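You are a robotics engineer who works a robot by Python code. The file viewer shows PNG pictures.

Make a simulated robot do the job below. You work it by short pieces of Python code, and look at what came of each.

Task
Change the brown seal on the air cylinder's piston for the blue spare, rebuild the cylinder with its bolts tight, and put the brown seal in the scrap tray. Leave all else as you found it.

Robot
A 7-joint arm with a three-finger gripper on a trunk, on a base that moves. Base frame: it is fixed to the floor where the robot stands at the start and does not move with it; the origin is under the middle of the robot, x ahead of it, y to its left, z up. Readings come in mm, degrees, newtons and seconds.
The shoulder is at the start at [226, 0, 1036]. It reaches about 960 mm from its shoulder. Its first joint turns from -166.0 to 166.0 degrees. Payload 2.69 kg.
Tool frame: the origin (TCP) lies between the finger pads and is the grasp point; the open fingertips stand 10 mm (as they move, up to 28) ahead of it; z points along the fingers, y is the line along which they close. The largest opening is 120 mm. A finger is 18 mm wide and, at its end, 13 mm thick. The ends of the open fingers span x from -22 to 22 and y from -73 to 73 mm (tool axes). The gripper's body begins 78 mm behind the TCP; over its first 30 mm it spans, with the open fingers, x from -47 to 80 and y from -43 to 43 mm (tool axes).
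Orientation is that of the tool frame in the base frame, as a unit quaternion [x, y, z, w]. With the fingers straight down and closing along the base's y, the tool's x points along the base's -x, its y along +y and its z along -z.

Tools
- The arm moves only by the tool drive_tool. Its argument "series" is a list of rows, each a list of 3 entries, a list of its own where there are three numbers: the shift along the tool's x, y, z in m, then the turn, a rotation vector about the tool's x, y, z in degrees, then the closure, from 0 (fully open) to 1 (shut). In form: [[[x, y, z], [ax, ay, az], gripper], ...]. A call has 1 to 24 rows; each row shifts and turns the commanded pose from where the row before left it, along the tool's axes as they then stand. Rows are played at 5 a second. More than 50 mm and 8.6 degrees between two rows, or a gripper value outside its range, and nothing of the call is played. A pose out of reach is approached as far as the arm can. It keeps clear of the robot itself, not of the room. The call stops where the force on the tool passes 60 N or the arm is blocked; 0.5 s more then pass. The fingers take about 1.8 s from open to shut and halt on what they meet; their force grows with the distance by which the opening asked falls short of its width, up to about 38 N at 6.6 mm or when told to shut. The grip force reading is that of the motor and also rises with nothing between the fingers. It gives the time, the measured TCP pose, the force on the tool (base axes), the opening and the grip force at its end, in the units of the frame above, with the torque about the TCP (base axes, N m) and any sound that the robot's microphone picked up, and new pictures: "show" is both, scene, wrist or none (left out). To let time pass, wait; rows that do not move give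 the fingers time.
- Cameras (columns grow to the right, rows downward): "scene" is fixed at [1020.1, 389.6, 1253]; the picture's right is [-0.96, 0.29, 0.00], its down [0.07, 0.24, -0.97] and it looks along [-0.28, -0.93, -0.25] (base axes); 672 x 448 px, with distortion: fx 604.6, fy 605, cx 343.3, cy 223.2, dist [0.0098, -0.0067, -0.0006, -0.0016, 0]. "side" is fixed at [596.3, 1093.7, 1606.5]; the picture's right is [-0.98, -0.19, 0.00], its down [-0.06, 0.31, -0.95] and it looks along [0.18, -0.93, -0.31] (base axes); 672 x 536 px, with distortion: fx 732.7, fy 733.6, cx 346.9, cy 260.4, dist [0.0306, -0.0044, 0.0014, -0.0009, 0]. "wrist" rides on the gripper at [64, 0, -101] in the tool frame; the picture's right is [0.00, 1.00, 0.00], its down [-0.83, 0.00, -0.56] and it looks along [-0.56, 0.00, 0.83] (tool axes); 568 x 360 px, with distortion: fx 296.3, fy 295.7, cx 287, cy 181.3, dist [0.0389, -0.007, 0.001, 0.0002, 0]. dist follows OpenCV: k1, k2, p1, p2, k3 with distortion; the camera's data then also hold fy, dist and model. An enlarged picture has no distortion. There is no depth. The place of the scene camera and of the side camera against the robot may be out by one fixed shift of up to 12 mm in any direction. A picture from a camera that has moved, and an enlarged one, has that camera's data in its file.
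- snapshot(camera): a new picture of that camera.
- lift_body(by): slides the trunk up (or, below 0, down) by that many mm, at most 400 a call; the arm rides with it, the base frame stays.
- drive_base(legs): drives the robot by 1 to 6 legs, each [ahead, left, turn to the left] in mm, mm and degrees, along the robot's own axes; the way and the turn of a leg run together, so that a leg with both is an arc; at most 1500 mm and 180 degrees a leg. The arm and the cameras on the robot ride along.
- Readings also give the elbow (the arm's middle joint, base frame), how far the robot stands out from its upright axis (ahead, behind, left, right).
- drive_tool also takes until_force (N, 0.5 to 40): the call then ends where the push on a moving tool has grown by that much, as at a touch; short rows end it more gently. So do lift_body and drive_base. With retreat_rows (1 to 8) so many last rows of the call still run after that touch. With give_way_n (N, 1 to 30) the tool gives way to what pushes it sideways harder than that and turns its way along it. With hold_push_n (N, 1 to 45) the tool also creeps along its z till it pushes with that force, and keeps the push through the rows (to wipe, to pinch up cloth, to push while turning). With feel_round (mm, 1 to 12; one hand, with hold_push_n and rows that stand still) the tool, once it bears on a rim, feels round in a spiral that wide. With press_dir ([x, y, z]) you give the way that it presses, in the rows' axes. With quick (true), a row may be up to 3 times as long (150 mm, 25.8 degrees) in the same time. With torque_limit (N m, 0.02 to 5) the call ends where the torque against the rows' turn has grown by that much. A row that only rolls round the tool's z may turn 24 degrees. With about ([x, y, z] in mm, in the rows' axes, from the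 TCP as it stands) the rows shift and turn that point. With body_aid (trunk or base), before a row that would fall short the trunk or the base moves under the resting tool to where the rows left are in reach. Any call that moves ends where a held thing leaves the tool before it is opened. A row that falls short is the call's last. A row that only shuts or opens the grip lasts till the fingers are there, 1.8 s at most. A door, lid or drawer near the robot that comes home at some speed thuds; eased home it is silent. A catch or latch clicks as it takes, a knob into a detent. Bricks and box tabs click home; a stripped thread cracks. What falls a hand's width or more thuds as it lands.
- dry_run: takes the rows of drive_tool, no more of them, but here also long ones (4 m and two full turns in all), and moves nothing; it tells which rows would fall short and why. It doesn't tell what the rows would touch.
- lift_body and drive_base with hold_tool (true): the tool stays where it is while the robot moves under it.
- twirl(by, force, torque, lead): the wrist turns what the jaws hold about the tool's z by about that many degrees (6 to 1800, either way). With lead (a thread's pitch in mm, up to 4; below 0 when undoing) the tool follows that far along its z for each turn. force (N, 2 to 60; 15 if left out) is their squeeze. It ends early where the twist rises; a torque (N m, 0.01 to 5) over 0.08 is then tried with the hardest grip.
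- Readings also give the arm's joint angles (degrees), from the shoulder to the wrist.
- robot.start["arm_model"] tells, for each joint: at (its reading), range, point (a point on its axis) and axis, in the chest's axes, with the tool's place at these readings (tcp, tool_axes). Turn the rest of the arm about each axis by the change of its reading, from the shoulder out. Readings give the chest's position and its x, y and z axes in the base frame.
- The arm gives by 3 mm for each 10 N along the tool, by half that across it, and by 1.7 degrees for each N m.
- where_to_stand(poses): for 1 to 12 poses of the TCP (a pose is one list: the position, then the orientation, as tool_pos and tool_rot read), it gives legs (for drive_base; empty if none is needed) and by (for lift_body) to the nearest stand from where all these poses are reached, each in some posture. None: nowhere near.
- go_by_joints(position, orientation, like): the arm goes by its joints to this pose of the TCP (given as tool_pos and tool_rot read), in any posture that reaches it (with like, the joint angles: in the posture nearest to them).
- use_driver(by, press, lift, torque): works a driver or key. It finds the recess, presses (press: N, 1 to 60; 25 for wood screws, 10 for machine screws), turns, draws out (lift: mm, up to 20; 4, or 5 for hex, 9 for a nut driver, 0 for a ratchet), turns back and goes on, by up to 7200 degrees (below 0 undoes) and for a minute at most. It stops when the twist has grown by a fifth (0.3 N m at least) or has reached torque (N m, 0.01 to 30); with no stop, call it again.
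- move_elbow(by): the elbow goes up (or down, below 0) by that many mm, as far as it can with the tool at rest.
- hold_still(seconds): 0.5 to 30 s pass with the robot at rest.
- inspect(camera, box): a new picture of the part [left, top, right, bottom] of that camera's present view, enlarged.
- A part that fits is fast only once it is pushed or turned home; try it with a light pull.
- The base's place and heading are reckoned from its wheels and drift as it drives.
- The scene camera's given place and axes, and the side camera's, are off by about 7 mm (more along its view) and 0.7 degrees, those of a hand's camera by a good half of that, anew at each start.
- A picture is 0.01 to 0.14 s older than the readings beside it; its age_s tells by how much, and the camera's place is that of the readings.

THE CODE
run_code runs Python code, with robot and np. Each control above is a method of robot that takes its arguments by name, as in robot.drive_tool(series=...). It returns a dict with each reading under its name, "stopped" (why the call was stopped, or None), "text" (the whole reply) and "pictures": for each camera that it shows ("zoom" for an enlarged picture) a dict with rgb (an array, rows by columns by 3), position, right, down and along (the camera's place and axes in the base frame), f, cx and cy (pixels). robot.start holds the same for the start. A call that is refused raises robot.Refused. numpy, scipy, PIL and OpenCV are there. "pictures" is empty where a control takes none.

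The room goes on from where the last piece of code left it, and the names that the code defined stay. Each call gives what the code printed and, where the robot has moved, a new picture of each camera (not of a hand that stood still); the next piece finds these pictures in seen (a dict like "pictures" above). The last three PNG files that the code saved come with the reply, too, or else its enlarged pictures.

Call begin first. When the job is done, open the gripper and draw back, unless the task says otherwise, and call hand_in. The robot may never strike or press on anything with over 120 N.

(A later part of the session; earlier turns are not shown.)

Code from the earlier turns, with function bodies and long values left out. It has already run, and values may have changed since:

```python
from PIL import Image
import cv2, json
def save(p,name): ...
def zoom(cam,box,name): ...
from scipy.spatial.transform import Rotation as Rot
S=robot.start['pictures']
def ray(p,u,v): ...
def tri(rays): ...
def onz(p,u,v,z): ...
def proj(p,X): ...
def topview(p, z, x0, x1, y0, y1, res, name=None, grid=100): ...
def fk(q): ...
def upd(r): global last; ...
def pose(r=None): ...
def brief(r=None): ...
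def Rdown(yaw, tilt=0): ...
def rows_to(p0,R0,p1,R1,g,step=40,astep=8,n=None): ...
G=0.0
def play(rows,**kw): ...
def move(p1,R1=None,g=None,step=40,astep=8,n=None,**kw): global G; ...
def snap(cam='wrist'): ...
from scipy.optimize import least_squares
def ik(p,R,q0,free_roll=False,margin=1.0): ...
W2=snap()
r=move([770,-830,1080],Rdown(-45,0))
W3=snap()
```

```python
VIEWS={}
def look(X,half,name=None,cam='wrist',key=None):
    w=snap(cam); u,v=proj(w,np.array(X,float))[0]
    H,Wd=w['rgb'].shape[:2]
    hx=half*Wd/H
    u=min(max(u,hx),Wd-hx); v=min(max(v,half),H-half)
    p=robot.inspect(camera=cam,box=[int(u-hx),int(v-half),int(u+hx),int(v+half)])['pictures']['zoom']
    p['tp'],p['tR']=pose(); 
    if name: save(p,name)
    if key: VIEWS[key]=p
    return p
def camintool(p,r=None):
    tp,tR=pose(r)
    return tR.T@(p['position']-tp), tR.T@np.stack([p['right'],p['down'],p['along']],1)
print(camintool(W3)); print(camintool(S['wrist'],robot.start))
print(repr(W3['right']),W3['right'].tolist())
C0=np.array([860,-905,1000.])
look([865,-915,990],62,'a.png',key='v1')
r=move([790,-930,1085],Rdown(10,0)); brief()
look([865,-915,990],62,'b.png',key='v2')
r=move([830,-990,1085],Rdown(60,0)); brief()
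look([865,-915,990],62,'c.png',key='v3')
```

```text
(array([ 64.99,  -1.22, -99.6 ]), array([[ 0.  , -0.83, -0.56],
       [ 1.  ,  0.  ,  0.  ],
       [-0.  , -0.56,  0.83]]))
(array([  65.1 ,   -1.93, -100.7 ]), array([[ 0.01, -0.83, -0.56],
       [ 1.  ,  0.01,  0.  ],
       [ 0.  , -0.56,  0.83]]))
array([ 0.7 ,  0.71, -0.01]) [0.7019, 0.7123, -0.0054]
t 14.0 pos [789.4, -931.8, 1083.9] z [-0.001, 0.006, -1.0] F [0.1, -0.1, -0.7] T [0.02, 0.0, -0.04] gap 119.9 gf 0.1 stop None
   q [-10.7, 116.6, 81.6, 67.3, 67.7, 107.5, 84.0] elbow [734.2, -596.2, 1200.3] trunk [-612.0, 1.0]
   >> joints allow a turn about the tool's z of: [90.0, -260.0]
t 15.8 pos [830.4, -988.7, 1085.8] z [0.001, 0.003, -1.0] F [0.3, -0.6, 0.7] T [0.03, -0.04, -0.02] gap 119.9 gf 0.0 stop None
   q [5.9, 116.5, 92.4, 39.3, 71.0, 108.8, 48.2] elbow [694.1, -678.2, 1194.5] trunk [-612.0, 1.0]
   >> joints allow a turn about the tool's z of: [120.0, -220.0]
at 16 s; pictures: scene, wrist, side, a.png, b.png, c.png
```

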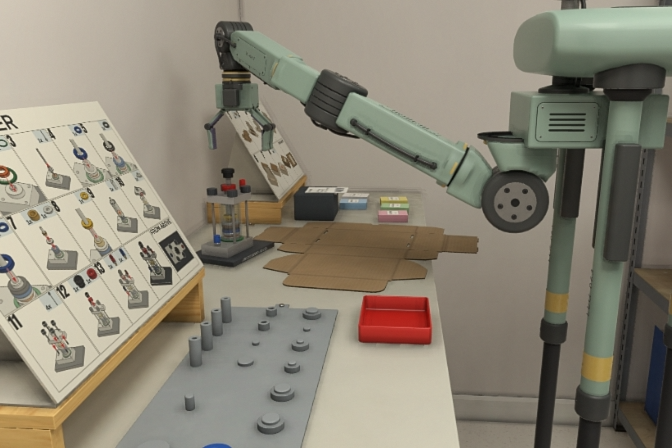

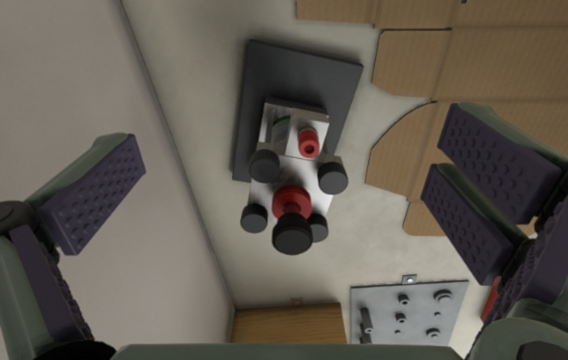

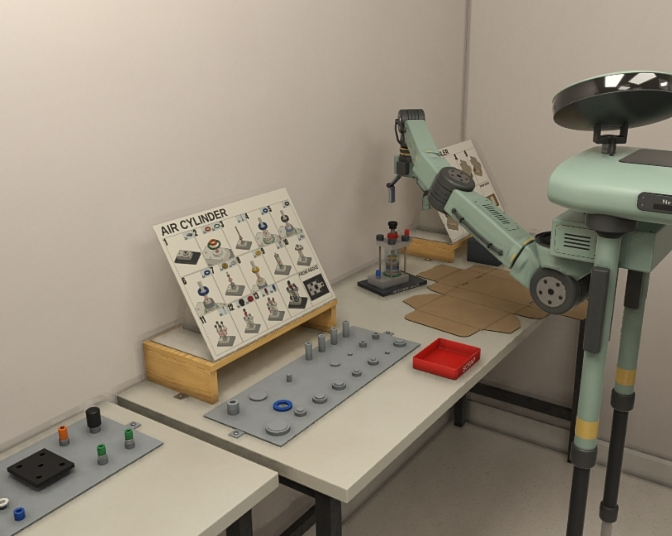

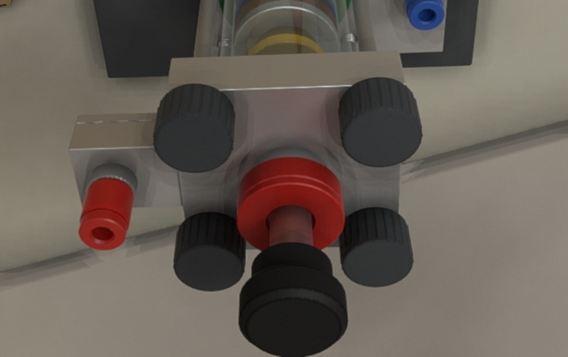

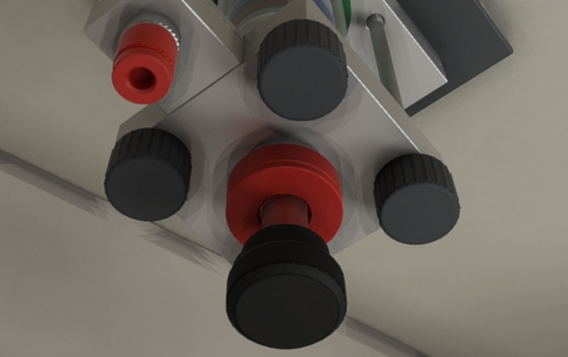

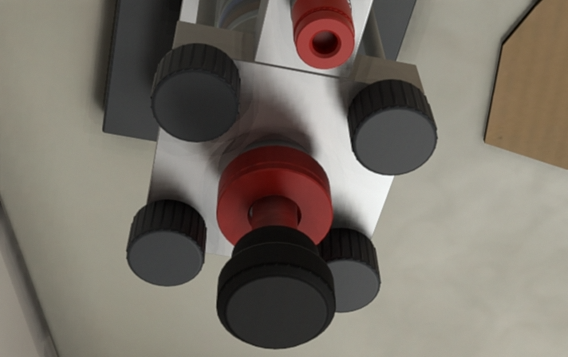

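```python
def fkw(r):
    p,R,pts=fk(np.array(r['joint angles'])); A=np.array(r['chest axes']).T
    return A@p+np.array(r['chest position']),A@R
for i in range(3):
    r=upd(robot.hold_still(seconds=0.5)); w=robot.snapshot(camera='wrist')
    a,b=camintool(w['pictures']['wrist'])
    print(r['tool_pos'],r['tool_rot'],w['pictures']['wrist']['position'].tolist(),a,Rot.from_matrix(b).as_rotvec(degrees=True),fkw(r)[0])
print(w.keys())
for k,p in VIEWS.items():
    print(k,p['tR'].T@(p['position']-p['tp']),Rot.from_matrix(p['tR'].T@np.stack([p['right'],p['down'],p['along']],1)).as_rotvec(degrees=True),p['f'],p['cx'],p['cy'])
```

```text
[830.4, -988.9, 1085.6] [-0.498, 0.867, -0.001, 0.001] [796.9, -1046.8, 1185.9] [  66.82   -0.51 -100.35] [-26.58 -26.54  86.87] [ 828.25 -988.82 1085.27]
[830.3, -988.9, 1085.6] [-0.498, 0.867, -0.001, 0.001] [796.8, -1046.8, 1185.9] [  66.82   -0.51 -100.35] [-26.57 -26.54  86.9 ] [ 828.38 -989.21 1085.27]
[830.3, -988.9, 1085.6] [-0.498, 0.867, -0.001, 0.001] [796.8, -1046.8, 1185.9] [  66.82   -0.51 -100.35] [-26.57 -26.54  86.9 ] [ 828.38 -989.21 1085.27]
dict_keys(['stopped', 'text', 'taken', 'pictures'])
v1 [ 64.99  -1.22 -99.6 ] [-26.52 -26.29  87.  ] 858.3 261.1 6.7
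v2 [ 65.42  -0.73 -99.64] [-26.55 -26.35  86.85] 853.8 275.4 142.2
v3 [  65.2    -0.43 -100.78] [-26.43 -26.38  86.93] 854.4 261.1 136.5
at 17 s; pictures: scene, wrist, side
```

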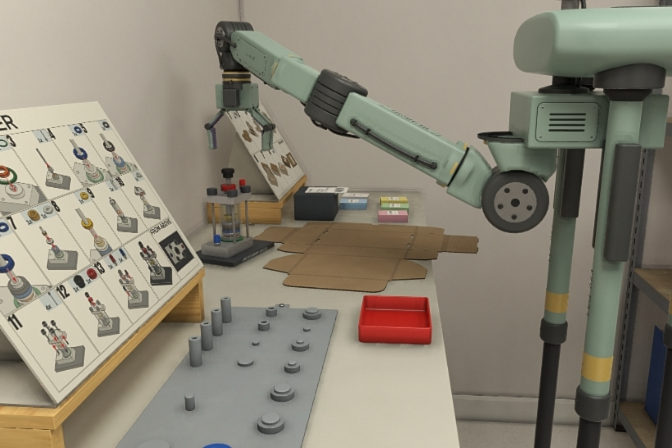

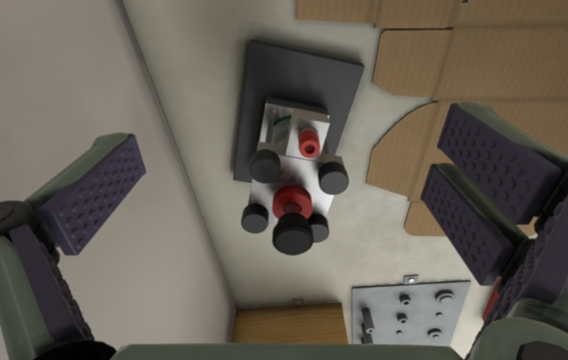

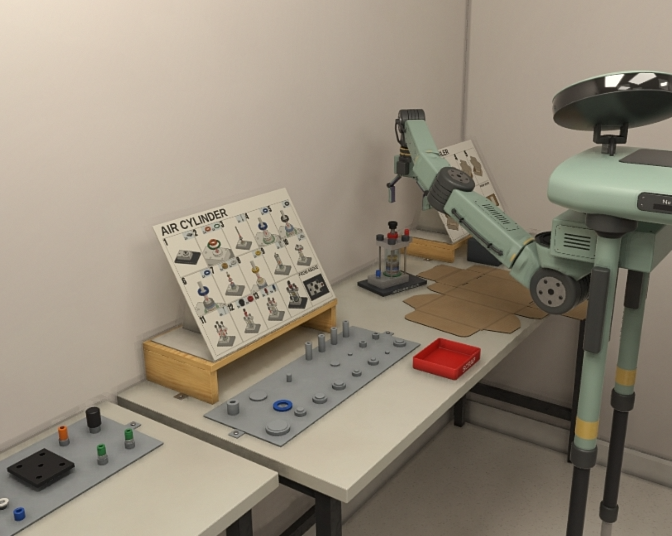

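```python
V=VIEWS
pts={'knob':[(293,326),(287,311),(276,312)],'red':[(102,235),(141,78),(324,43)],
'b_near_red':[(194,142),(303,83),(395,142)],'b_near_blue':[(381,136),(419,213),None],'b_far_red':[(209,265),(146,190),(197,108)],'b_far_blue':[(378,261),None,(165,258)]}
RO={}
for k,l in pts.items():
    X,e=tri([ray(V[n],*uv) for n,uv in zip(['v1','v2','v3'],l) if uv]); RO[k]=X; print(k,X,np.round(e,2))
for uv in [(220,121),(369,114)]: print(onz(W3,*uv,867))
print(tri([ray(W3,220,121),ray(w['pictures']['wrist'],364,66)]))
```

```text
knob [ 867.64 -915.43 1039.82] [0.47 1.19 1.39]
red [ 830.67 -957.03 1006.57] [0.49 1.43 1.35]
b_near_red [ 829.79 -917.25  997.94] [0.25 1.08 1.22]
b_near_blue [ 864.38 -877.75  998.02] [0.52 0.52]
b_far_red [ 869.66 -952.75  997.9 ] [0.59 0.84 1.42]
b_far_blue [ 906.12 -913.05  997.84] [0.76 0.76]
[ 761.68 -929.6   867.  ]
[ 871.24 -806.44  867.  ]
(array([ 764.07, -938.93,  846.72]), [0.02183697740973323, 0.0218369774099377])
at 17 s; pictures: none, as the robot has not moved
```

```python
CMD=[np.array([830,-990,1085.]),Rdown(60)]
def mv(p1=None,R1=None,g=None,step=40,astep=8,n=None,settle=0,**kw):
    global G
    p,R=CMD
    p1=p.copy() if p1 is None else np.array(p1,float)
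    if R1 is None: R1=R
    if g is not None: G=g
    rows=rows_to(p,R,p1,R1,G,step,astep,n)+[[[0,0,0],[0,0,0],float(G)]]*settle
    r=play(rows,**kw)
    if r['stopped']: CMD[:]=list(pose(r))
    else: CMD[:]=[p1,R1]
    return r
def err(r=None):
    p,R=pose(r); return (p-CMD[0]).round(2),Rot.from_matrix(R@CMD[1].T).as_rotvec(degrees=True).round(2)
for i,yaw in enumerate([60,100,140,20,-30,-70]):
    r=mv([867,-915,1090],Rdown(yaw),settle=3); print(yaw,err(),r['stopped'],r['joint angles'])
    look([867,-915,1005],62,'abcdef'[i]+'.png',key='y%d'%yaw)
def sheet(keys,name,cols=2):
    ims=[np.asarray(VIEWS[k]['rgb'] if isinstance(k,str) else k).astype(np.uint8) for k in keys]
    h=max(i.shape[0] for i in ims); w=max(i.shape[1] for i in ims)
    rws=int(np.ceil(len(ims)/cols)); out=np.zeros((h*rws,w*cols,3),np.uint8)
    for j,im in enumerate(ims): out[(j//cols)*h:(j//cols)*h+im.shape[0],(j%cols)*w:(j%cols)*w+im.shape[1]]=im
    Image.fromarray(out).save(name)
import os
for f in 'abcdef': os.remove(f+'.png')
sheet(['y60','y100','y140','y20','y-30','y-70'],'a.png')
```

```text
60 (array([-0.8,  1.8, -0.5]), array([-0.04, -0.16, -0.25])) None [-9.7, 118.4, 89.4, 53.6, 66.9, 106.8, 48.6]
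100 (array([-0.9,  1.3, -0.4]), array([-0.27, -0.67, -0.1 ])) None [-9.8, 120.2, 92.6, 54.1, 64.0, 104.9, 8.9]
140 (array([-0.4,  1.3,  1. ]), array([-0.34, -0.61,  0.01])) None [-9.6, 121.2, 94.3, 53.6, 62.3, 104.4, -30.5]
20 (array([-0.7,  1.2,  0.8]), array([-0.3 , -0.29,  0.04])) None [-9.4, 115.7, 83.5, 53.4, 72.5, 109.5, 87.3]
-30 (array([-0.6,  1.7,  0.8]), array([-0.2 , -0.3 , -0.27])) None [-9.2, 114.1, 80.3, 53.4, 75.5, 111.2, 137.0]
-70 (array([-1.9,  1.4, -1.4]), array([-0.13, -0.19,  2.75])) None [-8.5, 110.1, 73.3, 54.2, 82.7, 114.6, 172.9]
at 30 s; pictures: scene, wrist, side, a.png
```

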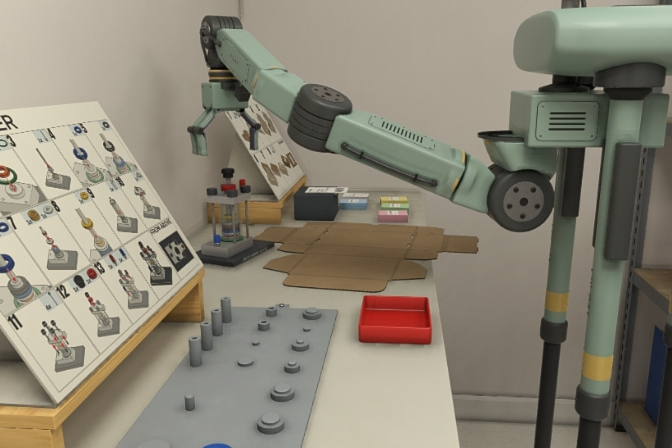

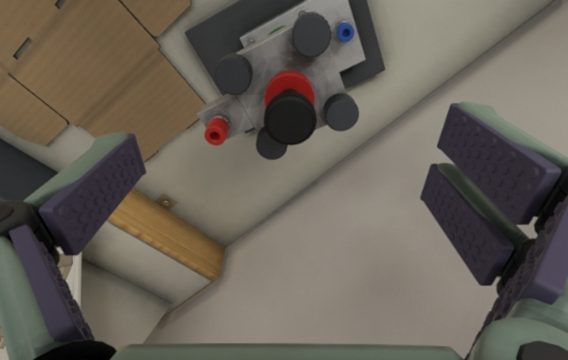

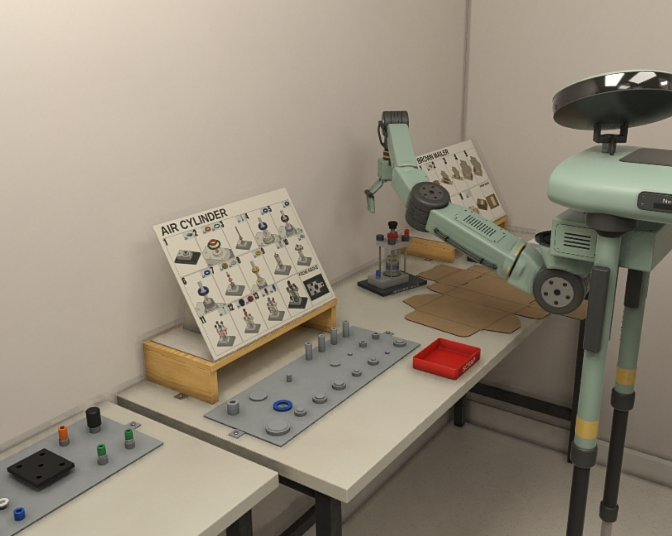

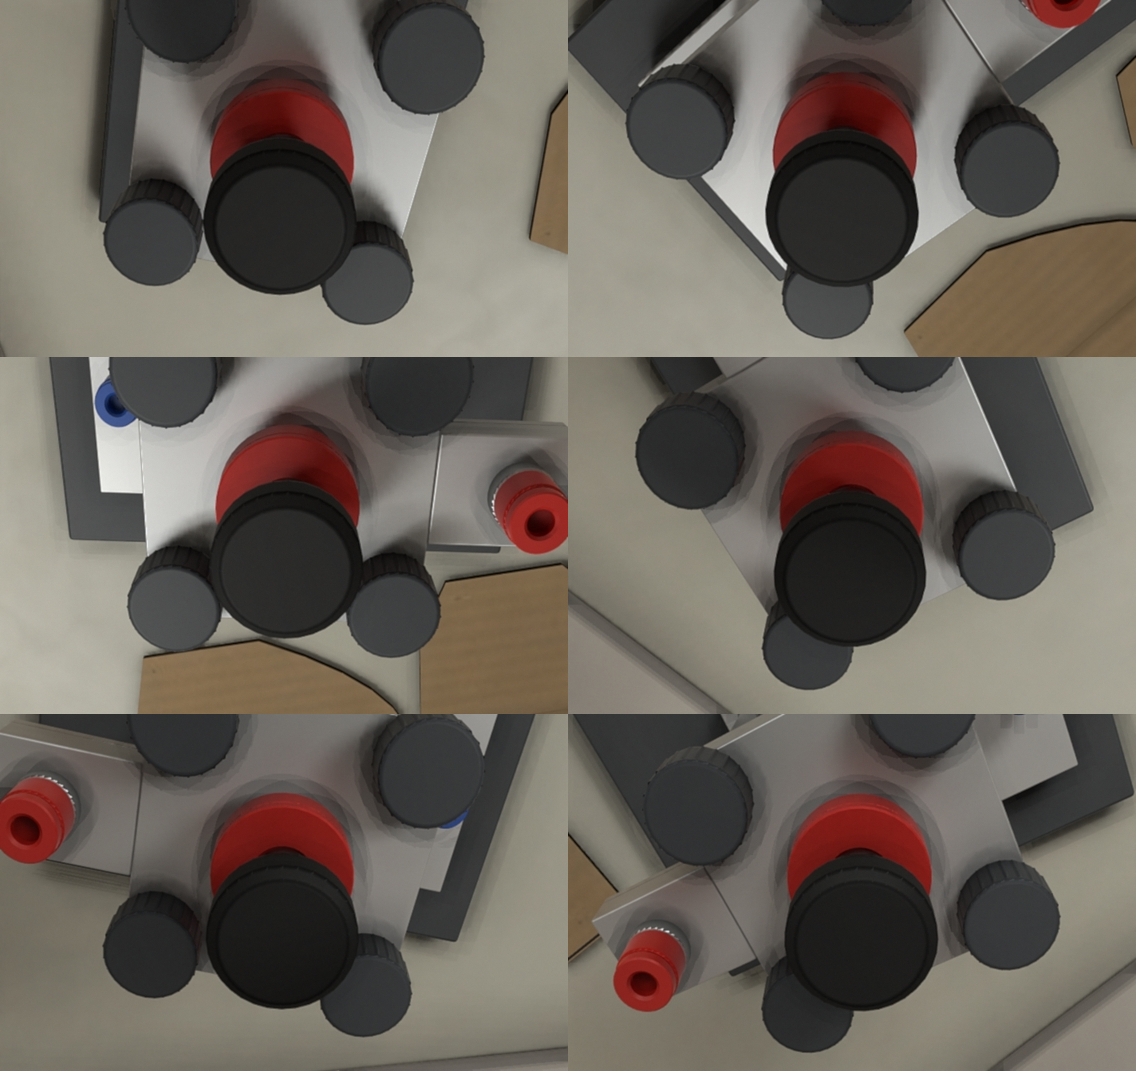

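```python
r=mv([800,-860,1090],Rdown(-40,10),settle=3); print(err(),r['stopped'],r['joint angles'])
look([867,-915,1005],75,key='t10')
r=mv([790,-850,1020],Rdown(-40,25),settle=3); print(err(),r['stopped'],r['joint angles'],r['elbow'])
look([867,-915,990],85,key='t25')
r=mv([785,-846,950],Rdown(-40,40),settle=3); print(err(),r['stopped'],r['joint angles'],r['elbow'])
look([867,-915,1000],75,key='t40')
look([867,-915,905],55,'b.png',key='t40b')
sheet(['t10','t25','t40','t40b'],'a.png')
```

```text
(array([-3.8, -2.7,  0.7]), array([-0.32, -0.41,  3.13])) None [-26.9, 111.9, 67.6, 89.6, 76.0, 105.2, 124.2]
(array([-3.1, -4.3,  0.9]), array([-0.45, -0.57,  2.8 ])) None [-36.4, 106.6, 69.5, 113.1, 90.2, 91.4, 113.6] [771.4, -446.8, 1149.2]
(array([-4. , -3.9, -2. ]), array([-0.31, -0.35,  2.97])) None [-41.5, 102.4, 79.1, 130.4, 113.4, 81.8, 99.8] [774.2, -415.4, 1116.9]
at 33 s; pictures: scene, wrist, side, b.png, a.png
```

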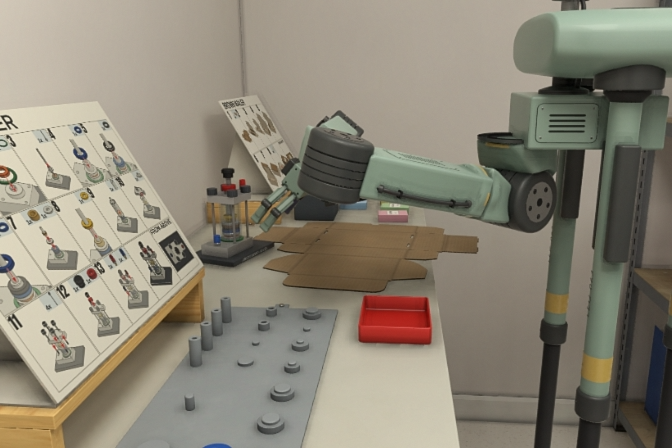

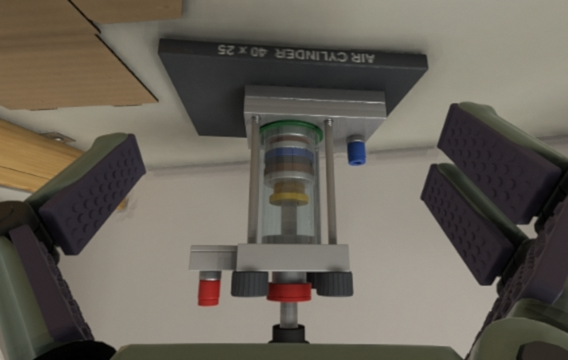

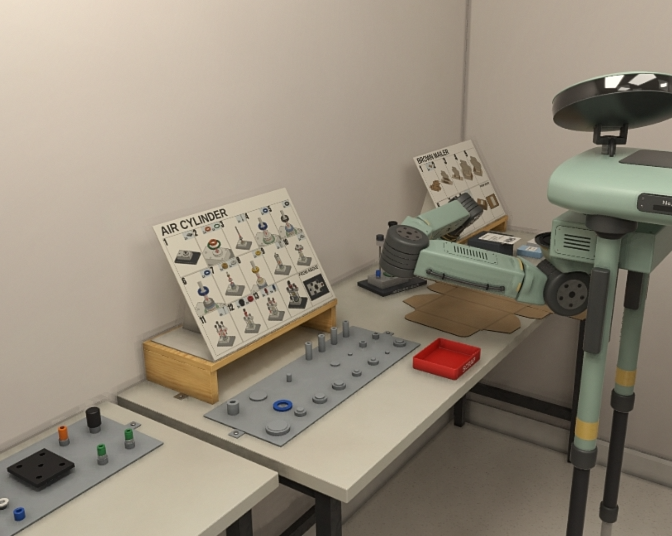

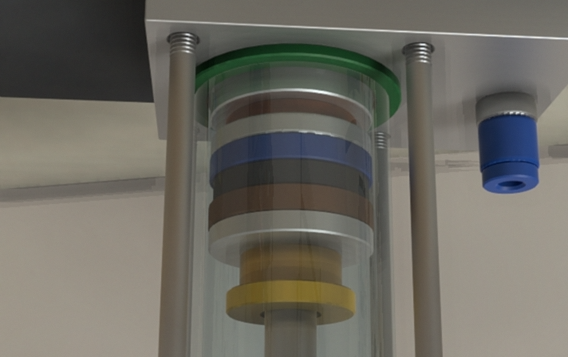

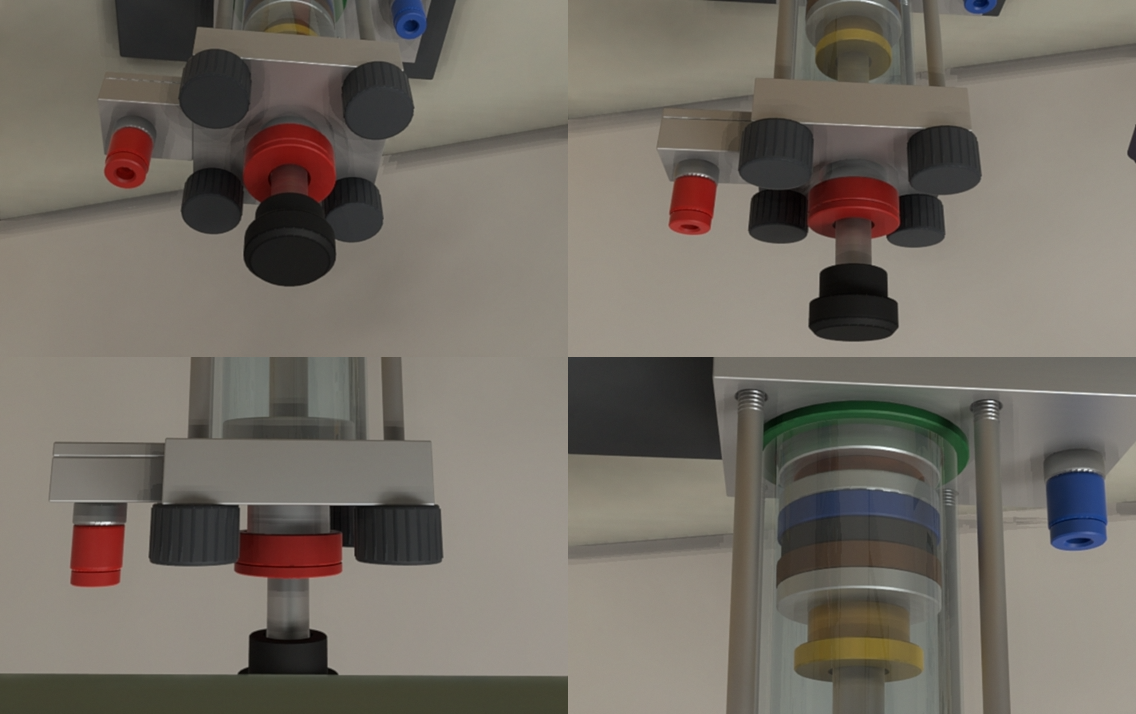

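```python
from scipy.ndimage import map_coordinates, gaussian_filter
CMD[:]=list(pose())
def camR(p): return np.stack([p['right'],p['down'],p['along']],1)
offs=np.array([p['tR'].T@(p['position']-p['tp']) for p in VIEWS.values()])
rots=Rot.from_matrix([p['tR'].T@camR(p) for p in VIEWS.values()])
print(offs.mean(0),offs.std(0)); print(rots.mean().as_rotvec(degrees=True),rots.as_rotvec(degrees=True).std(0))
TC_t=offs.mean(0); TC_R=rots.mean().as_matrix()
def toolpose(p):
    # mean of tool reading and camera reading
    Rc=Rot.from_matrix(camR(p)).as_matrix(); R2=Rc@TC_R.T
    R=Rot.from_matrix([p['tR'],R2]).mean().as_matrix()
    t2=p['position']-R@TC_t
    return (p['tp']+t2)/2,R
HE=np.zeros(6)   # shift (tool axes, mm), turn (camera axes, deg)
def campose(p,he=None,dv=None):
    he=HE if he is None else he
    if '_tp' not in p: p['_tp']=toolpose(p)
    t,R=p['_tp']
    if dv is not None: t=t+dv[:3]; R=Rot.from_rotvec(np.radians(dv[3:])).as_matrix()@R
    return t+R@(TC_t+he[:3]), R@TC_R@Rot.from_rotvec(np.radians(he[3:])).as_matrix()
def cal(p,he=None,dv=None):
    if 'tp' not in p: p['tp'],p['tR']=pose()
    t,R=campose(p,he,dv); q=dict(p); q['position']=t; q['right'],q['down'],q['along']=R.T; return q
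def pj(t,R,p,X):
    c=(np.atleast_2d(X)-t)@R
    return np.stack([p['f']*c[:,0]/c[:,2]+p['cx'],p['f']*c[:,1]/c[:,2]+p['cy']],1)
def circ(c,r,a): return np.stack([c[0]+r*np.cos(a),c[1]+r*np.sin(a),np.full(len(a),c[2])],1)
def overlay(p,curves,name=None,scale=2,col=(0,255,0)):
    im=cv2.resize(np.asarray(p['rgb']).astype(np.uint8),None,fx=scale,fy=scale,interpolation=cv2.INTER_CUBIC)
    for c in curves:
        uv=(proj(p,c)+0.5)*scale-0.5
        for x,y in uv:
            if abs(x)<1e4 and abs(y)<1e4: cv2.circle(im,(int(round(x)),int(round(y))),1,col,-1)
    if name: Image.fromarray(im).save(name)
    return im
AA=np.linspace(0,2*np.pi,48,endpoint=False)
def boltxy(cx,cy,th,a,i):
    an=np.radians(th+45+90*i); return np.array([cx+a*np.cos(an),cy+a*np.sin(an)])
M0=dict(cx=867.6,cy=-915.3,th=-41.5,a=37.6,zb=998,rb=11,zk=1038,rk=14,zr=1006.5,rr=7,dr=55.5,zc=1002,rc=15.5)
def mcurves(M):
    L=[(np.r_[boltxy(M['cx'],M['cy'],M['th'],M['a'],i),M['zb']],M['rb']) for i in range(4)]
    L.append((np.array([M['cx'],M['cy'],M['zk']]),M['rk']))
    an=np.radians(M['th']-90)
    L.append((np.array([M['cx']+M['dr']*np.cos(an),M['cy']+M['dr']*np.sin(an),M['zr']]),M['rr']))
    return L
sheet([overlay(cal(VIEWS[k]),[circ(c,r,AA) for c,r in mcurves(M0)],scale=1) for k in ['v1','v3','y140','y-30','t25','t40']],'a.png')
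```

```text
[  65.05   -1.12 -101.05] [1.22 1.17 0.88]
[-26.58 -26.37  86.91] [0.08 0.09 0.06]
at 33 s; pictures: a.png
```

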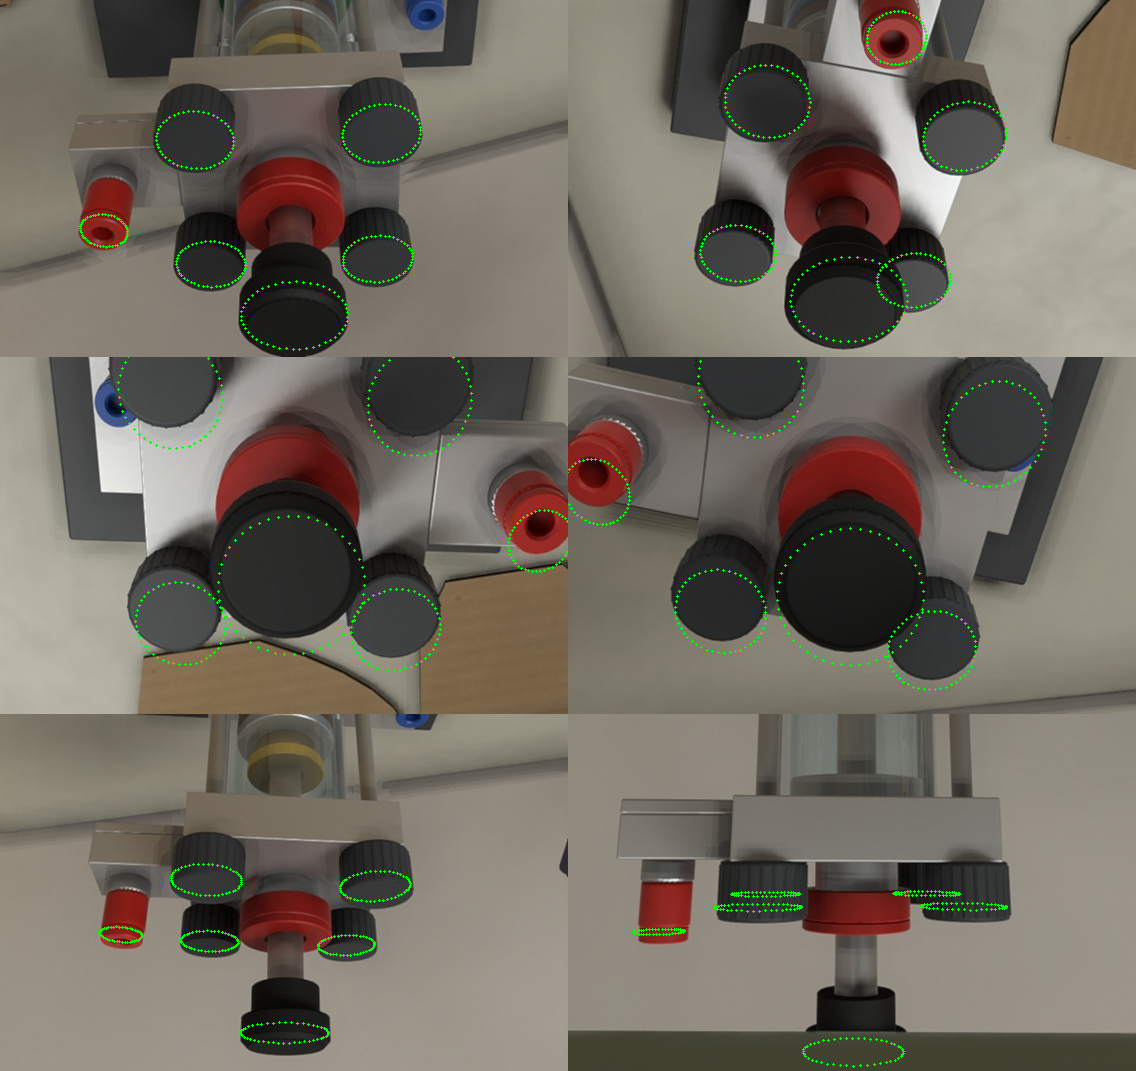

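```python
def findedges(p,t,R,c,r,ang,rng,pol=1,thr=4,chan=None):
    im=p.get('_g')
    if im is None: im=p['_g']=gaussian_filter(np.asarray(p['rgb'],float),(0.8,0.8,0))
    X=circ(c,r,ang); uv=pj(t,R,p,X); tg=pj(t,R,p,circ(c,r,ang+1e-3))-uv
    tg/=np.linalg.norm(tg,axis=1)[:,None]; n=np.stack([tg[:,1],-tg[:,0]],1)
    cc=pj(t,R,p,c)[0]; n*=np.sign(((uv-cc)*n).sum(1))[:,None]
    s=np.arange(-rng,rng+.01,0.25); out=[]
    H,W=im.shape[:2]
    for i in range(len(ang)):
        q=uv[i]+s[:,None]*n[i]
        if q.min()<2 or q[:,0].max()>W-3 or q[:,1].max()>H-3: continue
        pr=np.stack([map_coordinates(im[...,k],[q[:,1],q[:,0]],order=1) for k in range(3)],1)
        g=np.gradient(pr,0.25,axis=0)
        if chan is not None: gg=g@np.array(chan,float)
        elif pol==0: gg=np.linalg.norm(g,axis=1)/1.7
        else: gg=pol*g.mean(1)
        gg=gaussian_filter(gg,2)
        j=np.argmax(gg)
        if gg[j]>thr and 0<j<len(s)-1: out.append((ang[i],q[j,0],q[j,1],n[i,0],n[i,1]))
    return np.array(out).reshape(-1,5)
keys=['v1','v2','v3','y60','y100','y140','y20','y-30','y-70','t10','t25','t40']
MK=['cx','cy','th','a','zb','rb','zk','rk','zr','rr','dr']
def unpack(x):
    M=dict(zip(MK,x[:11])); return M,x[11:17],x[17:].reshape(-1,6)
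M0.update(zb=1000.5,zk=1042,zr=1009,rk=15)
x=np.r_[[M0[k] for k in MK],[0,0,0,0,0,0],np.zeros(6*len(keys))]
def collect(x,rng):
    M,he,dv=unpack(x); obs=[]
    for vi,k in enumerate(keys):
        p=VIEWS[k]; t,R=campose(p,he,dv[vi]); L=mcurves(M)
        kn=pj(t,R,p,np.r_[circ(L[4][0],L[4][1]+2,AA),circ(L[4][0]-[0,0,35],L[4][1]+2,AA)]); hull=cv2.convexHull(kn.astype(np.float32))
        for ci,(c,r) in enumerate(L):
            if k=='t40' and ci in(0,3,4): continue
            if k=='t25' and ci in(0,3): pass
            a0=np.arctan2(c[1]-t[1],c[0]-t[0])
            if c[2]>t[2]: a0+=np.pi
            e=findedges(p,t,R,c,r,a0+np.radians(np.linspace(-80,80,25)),rng,pol=1,chan=[0,1,0] if ci==5 else None)
            if ci!=4 and len(e): e=e[[cv2.pointPolygonTest(hull,(float(a),float(b)),False)<0 for a,b in e[:,1:3]]]
            if len(e): obs.append((vi,ci,e))
    return obs
def resid(x,obs,sp=0.7,sr=0.1):
    M,he,dv=unpack(x); L=mcurves(M); out=[]; cp=[campose(VIEWS[k],he,dv[vi]) for vi,k in enumerate(keys)]
    for vi,ci,e in obs:
        uv=pj(*cp[vi],VIEWS[keys[vi]],circ(L[ci][0],L[ci][1],e[:,0]))
        d=((uv-e[:,1:3])*e[:,3:5]).sum(1)
        out.append(np.sign(d)*np.sqrt(2*np.log1p(d*d/SC**2))*SC/1.5)
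    return np.concatenate(out+[(dv[:,:3]/sp).ravel(),(dv[:,3:]/sr).ravel(),he[:3]/4,he[3:]/0.5])
for rng,SC in [(25,8),(15,4),(8,2),(4,1),(3,1)]:
    obs=collect(x,rng); s=least_squares(resid,x,args=(obs,),max_nfev=15); x=s.x
    print(rng,len(s.fun),np.sqrt(np.mean(s.fun**2)))
M,he,dv=unpack(x); print({k:round(v,2) for k,v in M.items()}); print(he); print(dv)
cov=np.linalg.inv(s.jac.T@s.jac); print(np.sqrt(np.diag(cov))[:17])
sheet([overlay(cal(VIEWS[k],he,dv[keys.index(k)]),[circ(c,r,AA) for c,r in mcurves(M)],scale=1) for k in ['v1','v3','y140','y-30','t25','t40']],'a.png')
```

```text
25 1394 3.012395322867721
15 1531 1.1170143875243244
8 1531 0.5654656707413481
4 1530 0.3268119562345965
3 1507 0.25867296283890906
{'cx': np.float64(868.09), 'cy': np.float64(-914.68), 'th': np.float64(-41.54), 'a': np.float64(36.57), 'zb': np.float64(1004.77), 'rb': np.float64(10.92), 'zk': np.float64(1043.73), 'rk': np.float64(13.78), 'zr': np.float64(1012.94), 'rr': np.float64(6.71), 'dr': np.float64(53.75)}
[-5.39  0.57  0.65 -0.21 -0.01 -0.17]
[[ 0.44  0.51 -0.31  0.02  0.05  0.02]
 [ 0.1   0.34  0.56  0.01 -0.03  0.02]
 [-0.84 -0.46 -0.6  -0.02  0.    0.03]
 [ 0.37 -0.47  0.02 -0.01  0.01 -0.02]
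 [-0.27 -0.07  0.7  -0.    0.05 -0.01]
 [-0.18  0.59 -0.34 -0.01  0.02 -0.04]
 [ 0.71 -0.03 -0.19 -0.02 -0.04 -0.  ]
 [ 0.27  0.33 -0.14 -0.03  0.02  0.02]
 [ 0.21  0.3   0.76  0.03 -0.03 -0.  ]
 [-0.21 -0.46 -0.55 -0.03  0.04  0.01]
 [-0.08 -0.08 -0.48  0.05 -0.    0.  ]
 [-0.5  -0.49  0.58 -0.04 -0.06 -0.02]]
[0.25 0.27 0.14 0.16 1.32 0.05 1.38 0.07 1.33 0.05 0.23 0.51 0.38 1.69 0.06 0.1  0.11]
at 33 s; pictures: a.png
```

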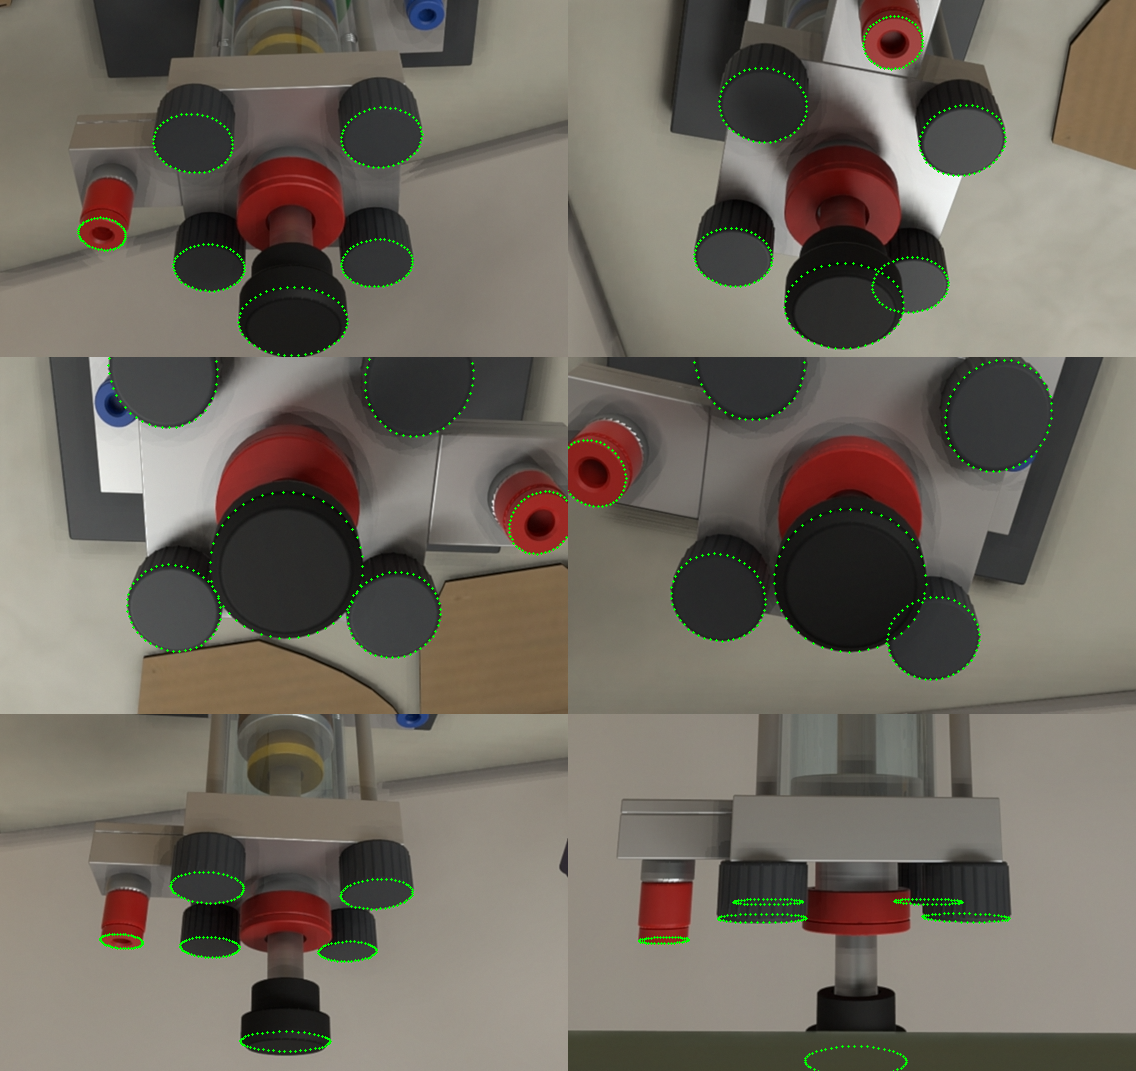

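```python
HE=he.copy(); MM=dict(M); DV=dict(zip(keys,dv.copy()))
e1=[];e2=[]
for k in keys:
    p=VIEWS[k]; t,R=p['_tp']; tt=t+DV[k][:3]
    e1.append(p['tp']-tt); e2.append(p['position']-R@TC_t-tt)
print(np.std(e1,0),np.std(e2,0)); print(np.c_[e1,e2])
CX=np.array([MM['cx'],MM['cy']]); TH=MM['th']
def planeview(p,O,ex,ey,xr,yr,res,name=None,tick=10):
    xs=np.arange(xr[0],xr[1],res); ys=np.arange(yr[1],yr[0],-res)
    XX,YY=np.meshgrid(xs,ys); P=np.array(O)+XX[...,None]*np.array(ex)+YY[...,None]*np.array(ey)
    uv=proj(p,P.reshape(-1,3)).reshape(XX.shape+(2,)).astype(np.float32)
    im=cv2.remap(np.asarray(p['rgb']).astype(np.uint8),uv[...,0],uv[...,1],cv2.INTER_CUBIC)
    im=(255*(im/255.)**0.75).astype(np.uint8)
    for y in np.arange(np.ceil(yr[0]/tick)*tick,yr[1],tick):
        r=int(round((yr[1]-y)/res)); cv2.line(im,(0,r),(10,r),(255,255,0),1); cv2.putText(im,'%g'%y,(12,r+4),0,0.4,(255,255,0),1)
        for xx in np.arange(np.ceil(xr[0]/tick)*tick,xr[1],tick): cv2.circle(im,(int(round((xx-xr[0])/res)),r),1,(0,255,255),-1)
    for xx in np.arange(np.ceil(xr[0]/tick)*tick,xr[1],tick):
        c=int(round((xx-xr[0])/res)); cv2.line(im,(c,0),(c,10),(255,255,0),1); cv2.putText(im,'%g'%xx,(c-10,22),0,0.4,(255,255,0),1)
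    if name: Image.fromarray(im).save(name)
    return im
def sideview(p,c,zr,w,res,name=None,front=0,tick=10):
    d=np.r_[np.array(c[:2])-p['position'][:2],0]; d/=np.linalg.norm(d)
    return planeview(p,np.r_[c[:2],0]-front*d,[d[1],-d[0],0],[0,0,1],(-w,w),zr,res,name,tick)
sideview(cal(VIEWS['t40'],dv=DV['t40']),CX,(955,1050),65,0.14,'a.png');
sideview(cal(VIEWS['t40b'],dv=DV['t40']),CX,(860,955),45,0.12,'b.png',front=20);
sideview(cal(VIEWS['t25'],dv=DV['t25']),CX,(985,1055),40,0.12,'c.png');
```

```text
[0.52 0.48 0.75] [0.66 0.77 0.61]
[[-0.39 -0.47  1.05 -0.49 -0.54 -0.44]
 [ 0.12 -0.51  0.14 -0.33 -0.17 -1.27]
 [ 1.15  0.41  0.76  0.52  0.51  0.44]
 [-0.09  0.62 -1.05 -0.64  0.32  1.02]
 [ 0.18  0.74 -1.01  0.37 -0.6  -0.39]
 [ 0.4   1.02  0.18 -0.04 -2.19  0.51]
 [ 0.04  0.77  0.19 -1.45 -0.7   0.18]
 [-0.04  0.86  0.08 -0.49 -1.53  0.21]
 [-1.05  0.41 -0.99  0.64 -1.01 -0.53]
 [-0.23  0.55  0.91  0.65  0.38  0.19]
 [ 0.66  0.43  0.19 -0.5  -0.27  0.78]
 [ 0.18  1.04 -1.01  0.83 -0.05 -0.15]]
at 33 s; pictures: a.png, b.png, c.png
```

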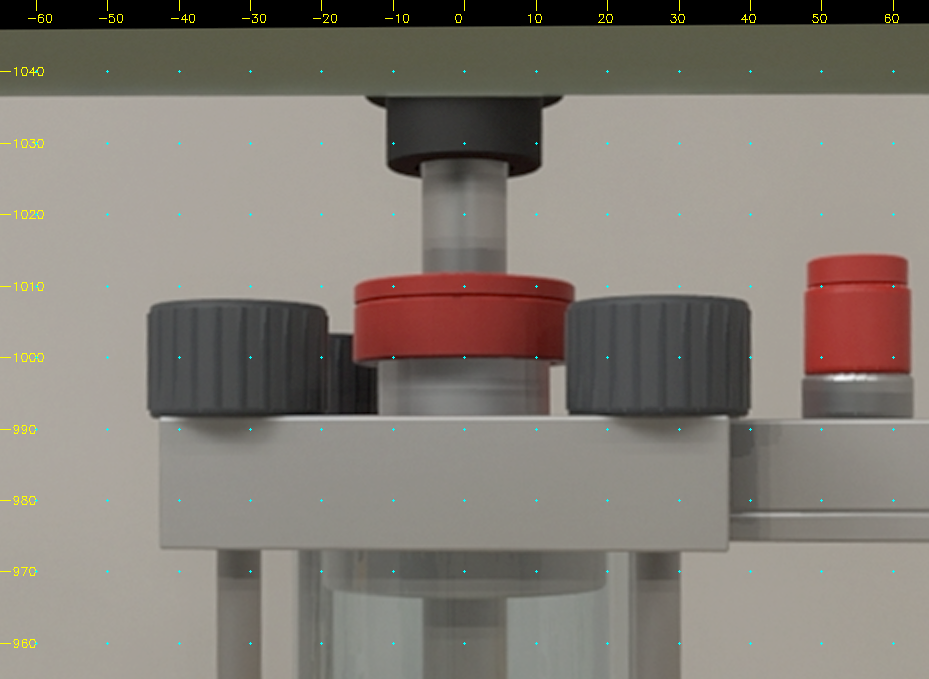

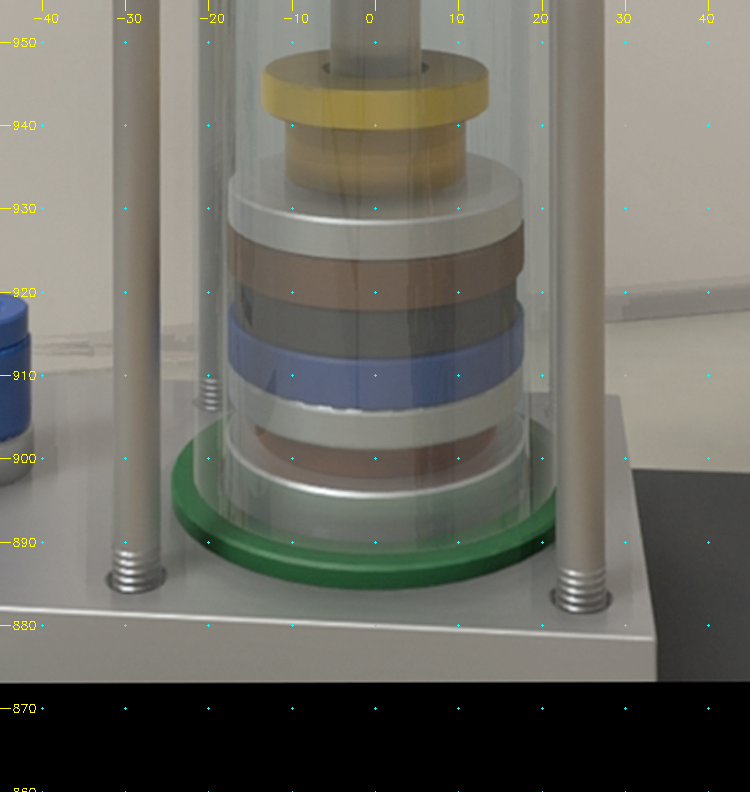

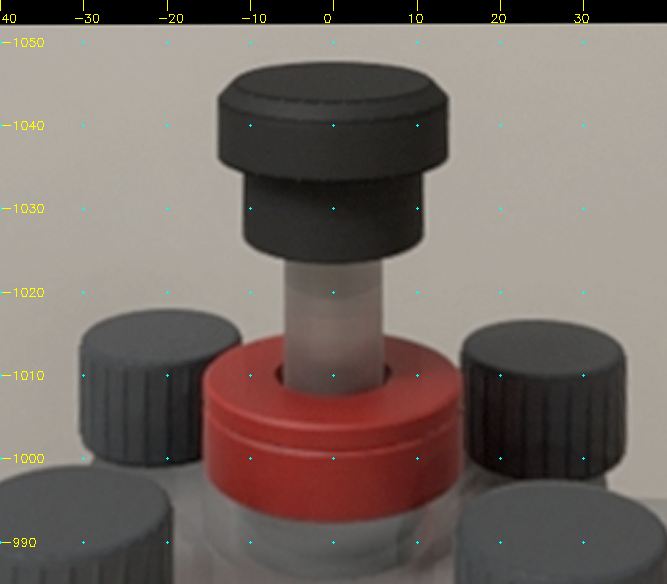

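```python
def sync(a=0.5,r=None):
    p,R=pose(r); d=Rot.from_matrix(R@CMD[1].T).as_rotvec()
    CMD[0]=CMD[0]+a*(p-CMD[0]); CMD[1]=Rot.from_rotvec(a*d).as_matrix()@CMD[1]
def full(key=None,name=None):
    p=snap(); p['tp'],p['tR']=pose()
    if key: VIEWS[key]=p
    if name: save(p,name)
    return p
r=mv([750,-800,1020],Rdown(-35,15)); 
r=mv([780,-500,1010],Rdown(-24.5,0),settle=3); print(err(),r['stopped'],r['joint angles'],r['elbow'])
m1=cal(full('m1')); look([880,-490,860],110,key='m1z')
r=mv([830,-350,1010],settle=3); print(err(),r['stopped'],r['joint angles'],r['elbow'])
m2=cal(full('m2')); look([930,-370,860],110,key='m2z')
brief()
sheet([topview(m,845,700,1150,-700,-100,0.75,None,50) for m in (m1,m2)],'a.png',1)
```

```text
(array([-1.6, -0.9,  1.5]), array([-0.02, -0.11,  0.13])) None [-87.9, 106.2, 62.6, 122.6, 61.1, 102.9, 138.2] [609.1, -194.5, 1149.8]
(array([-2.1,  0.5,  2. ]), array([-0.02, -0.11,  0.13])) None [-100.6, 102.9, 66.2, 110.3, 68.9, 106.9, 164.7] [543.8, -154.4, 1130.4]
t 38.2 pos [827.9, -349.5, 1012.0] z [0.002, -0.0, -1.0] F [0.8, -1.2, -0.6] T [-0.03, 0.03, 0.0] gap 119.9 gf 0.0 stop None
   q [-100.6, 102.9, 66.2, 110.3, 68.9, 106.9, 164.7] elbow [543.8, -154.4, 1130.4] trunk [-612.0, 1.0]
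   >> mean force: [0.65, 0.72, -0.1]
   >> joints allow a turn about the tool's z of: [10.0, -60.0]
at 38 s; pictures: scene, wrist, side, a.png
```

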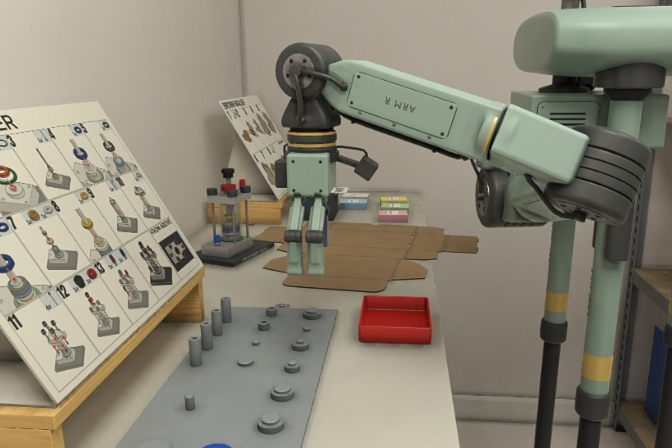

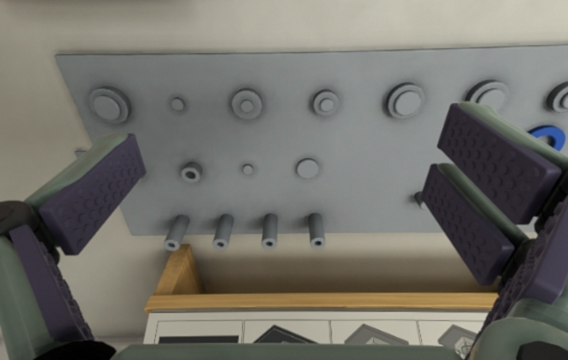

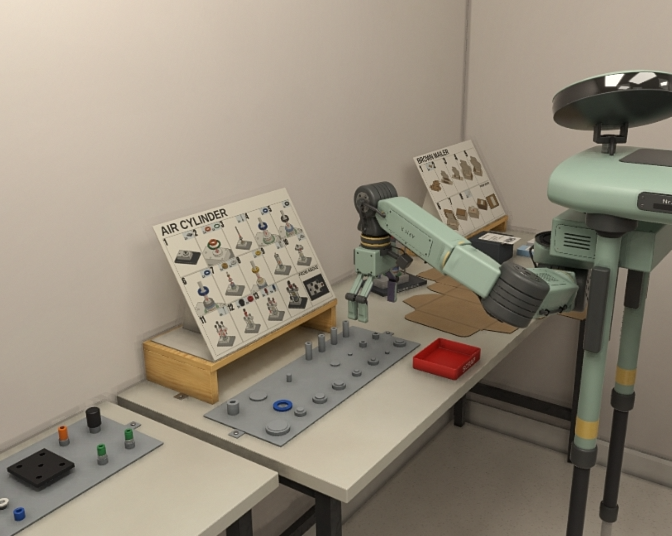

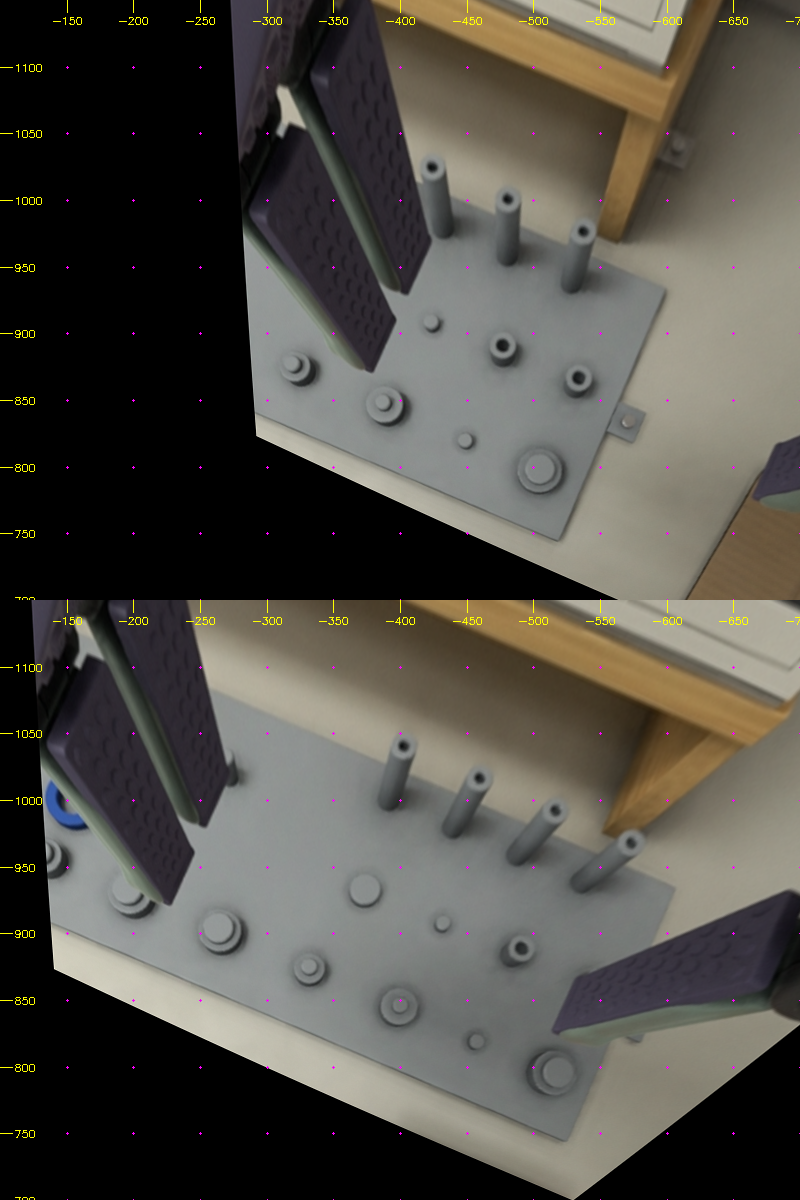

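```python
sync()
r=mv([900,-330,1060],Rdown(-15,35),settle=3); print(err(),r['stopped'],r['joint angles'],r['elbow'])
b=full('board')
def rz(box):
    p=robot.inspect(camera='wrist',box=box)['pictures']['zoom']; return np.ascontiguousarray(p['rgb'][::-1,::-1])
Image.fromarray(np.ascontiguousarray(b['rgb'][::-1,::-1])).save('a.png')
```

```text
(array([-0.5,  1.4,  0.8]), array([ 0.08,  0.02, -0.15])) None [-107.7, 92.8, 56.8, 115.1, 84.3, 85.5, 160.8] [499.4, -136.5, 1073.4]
at 40 s; pictures: scene, wrist, side, a.png
```

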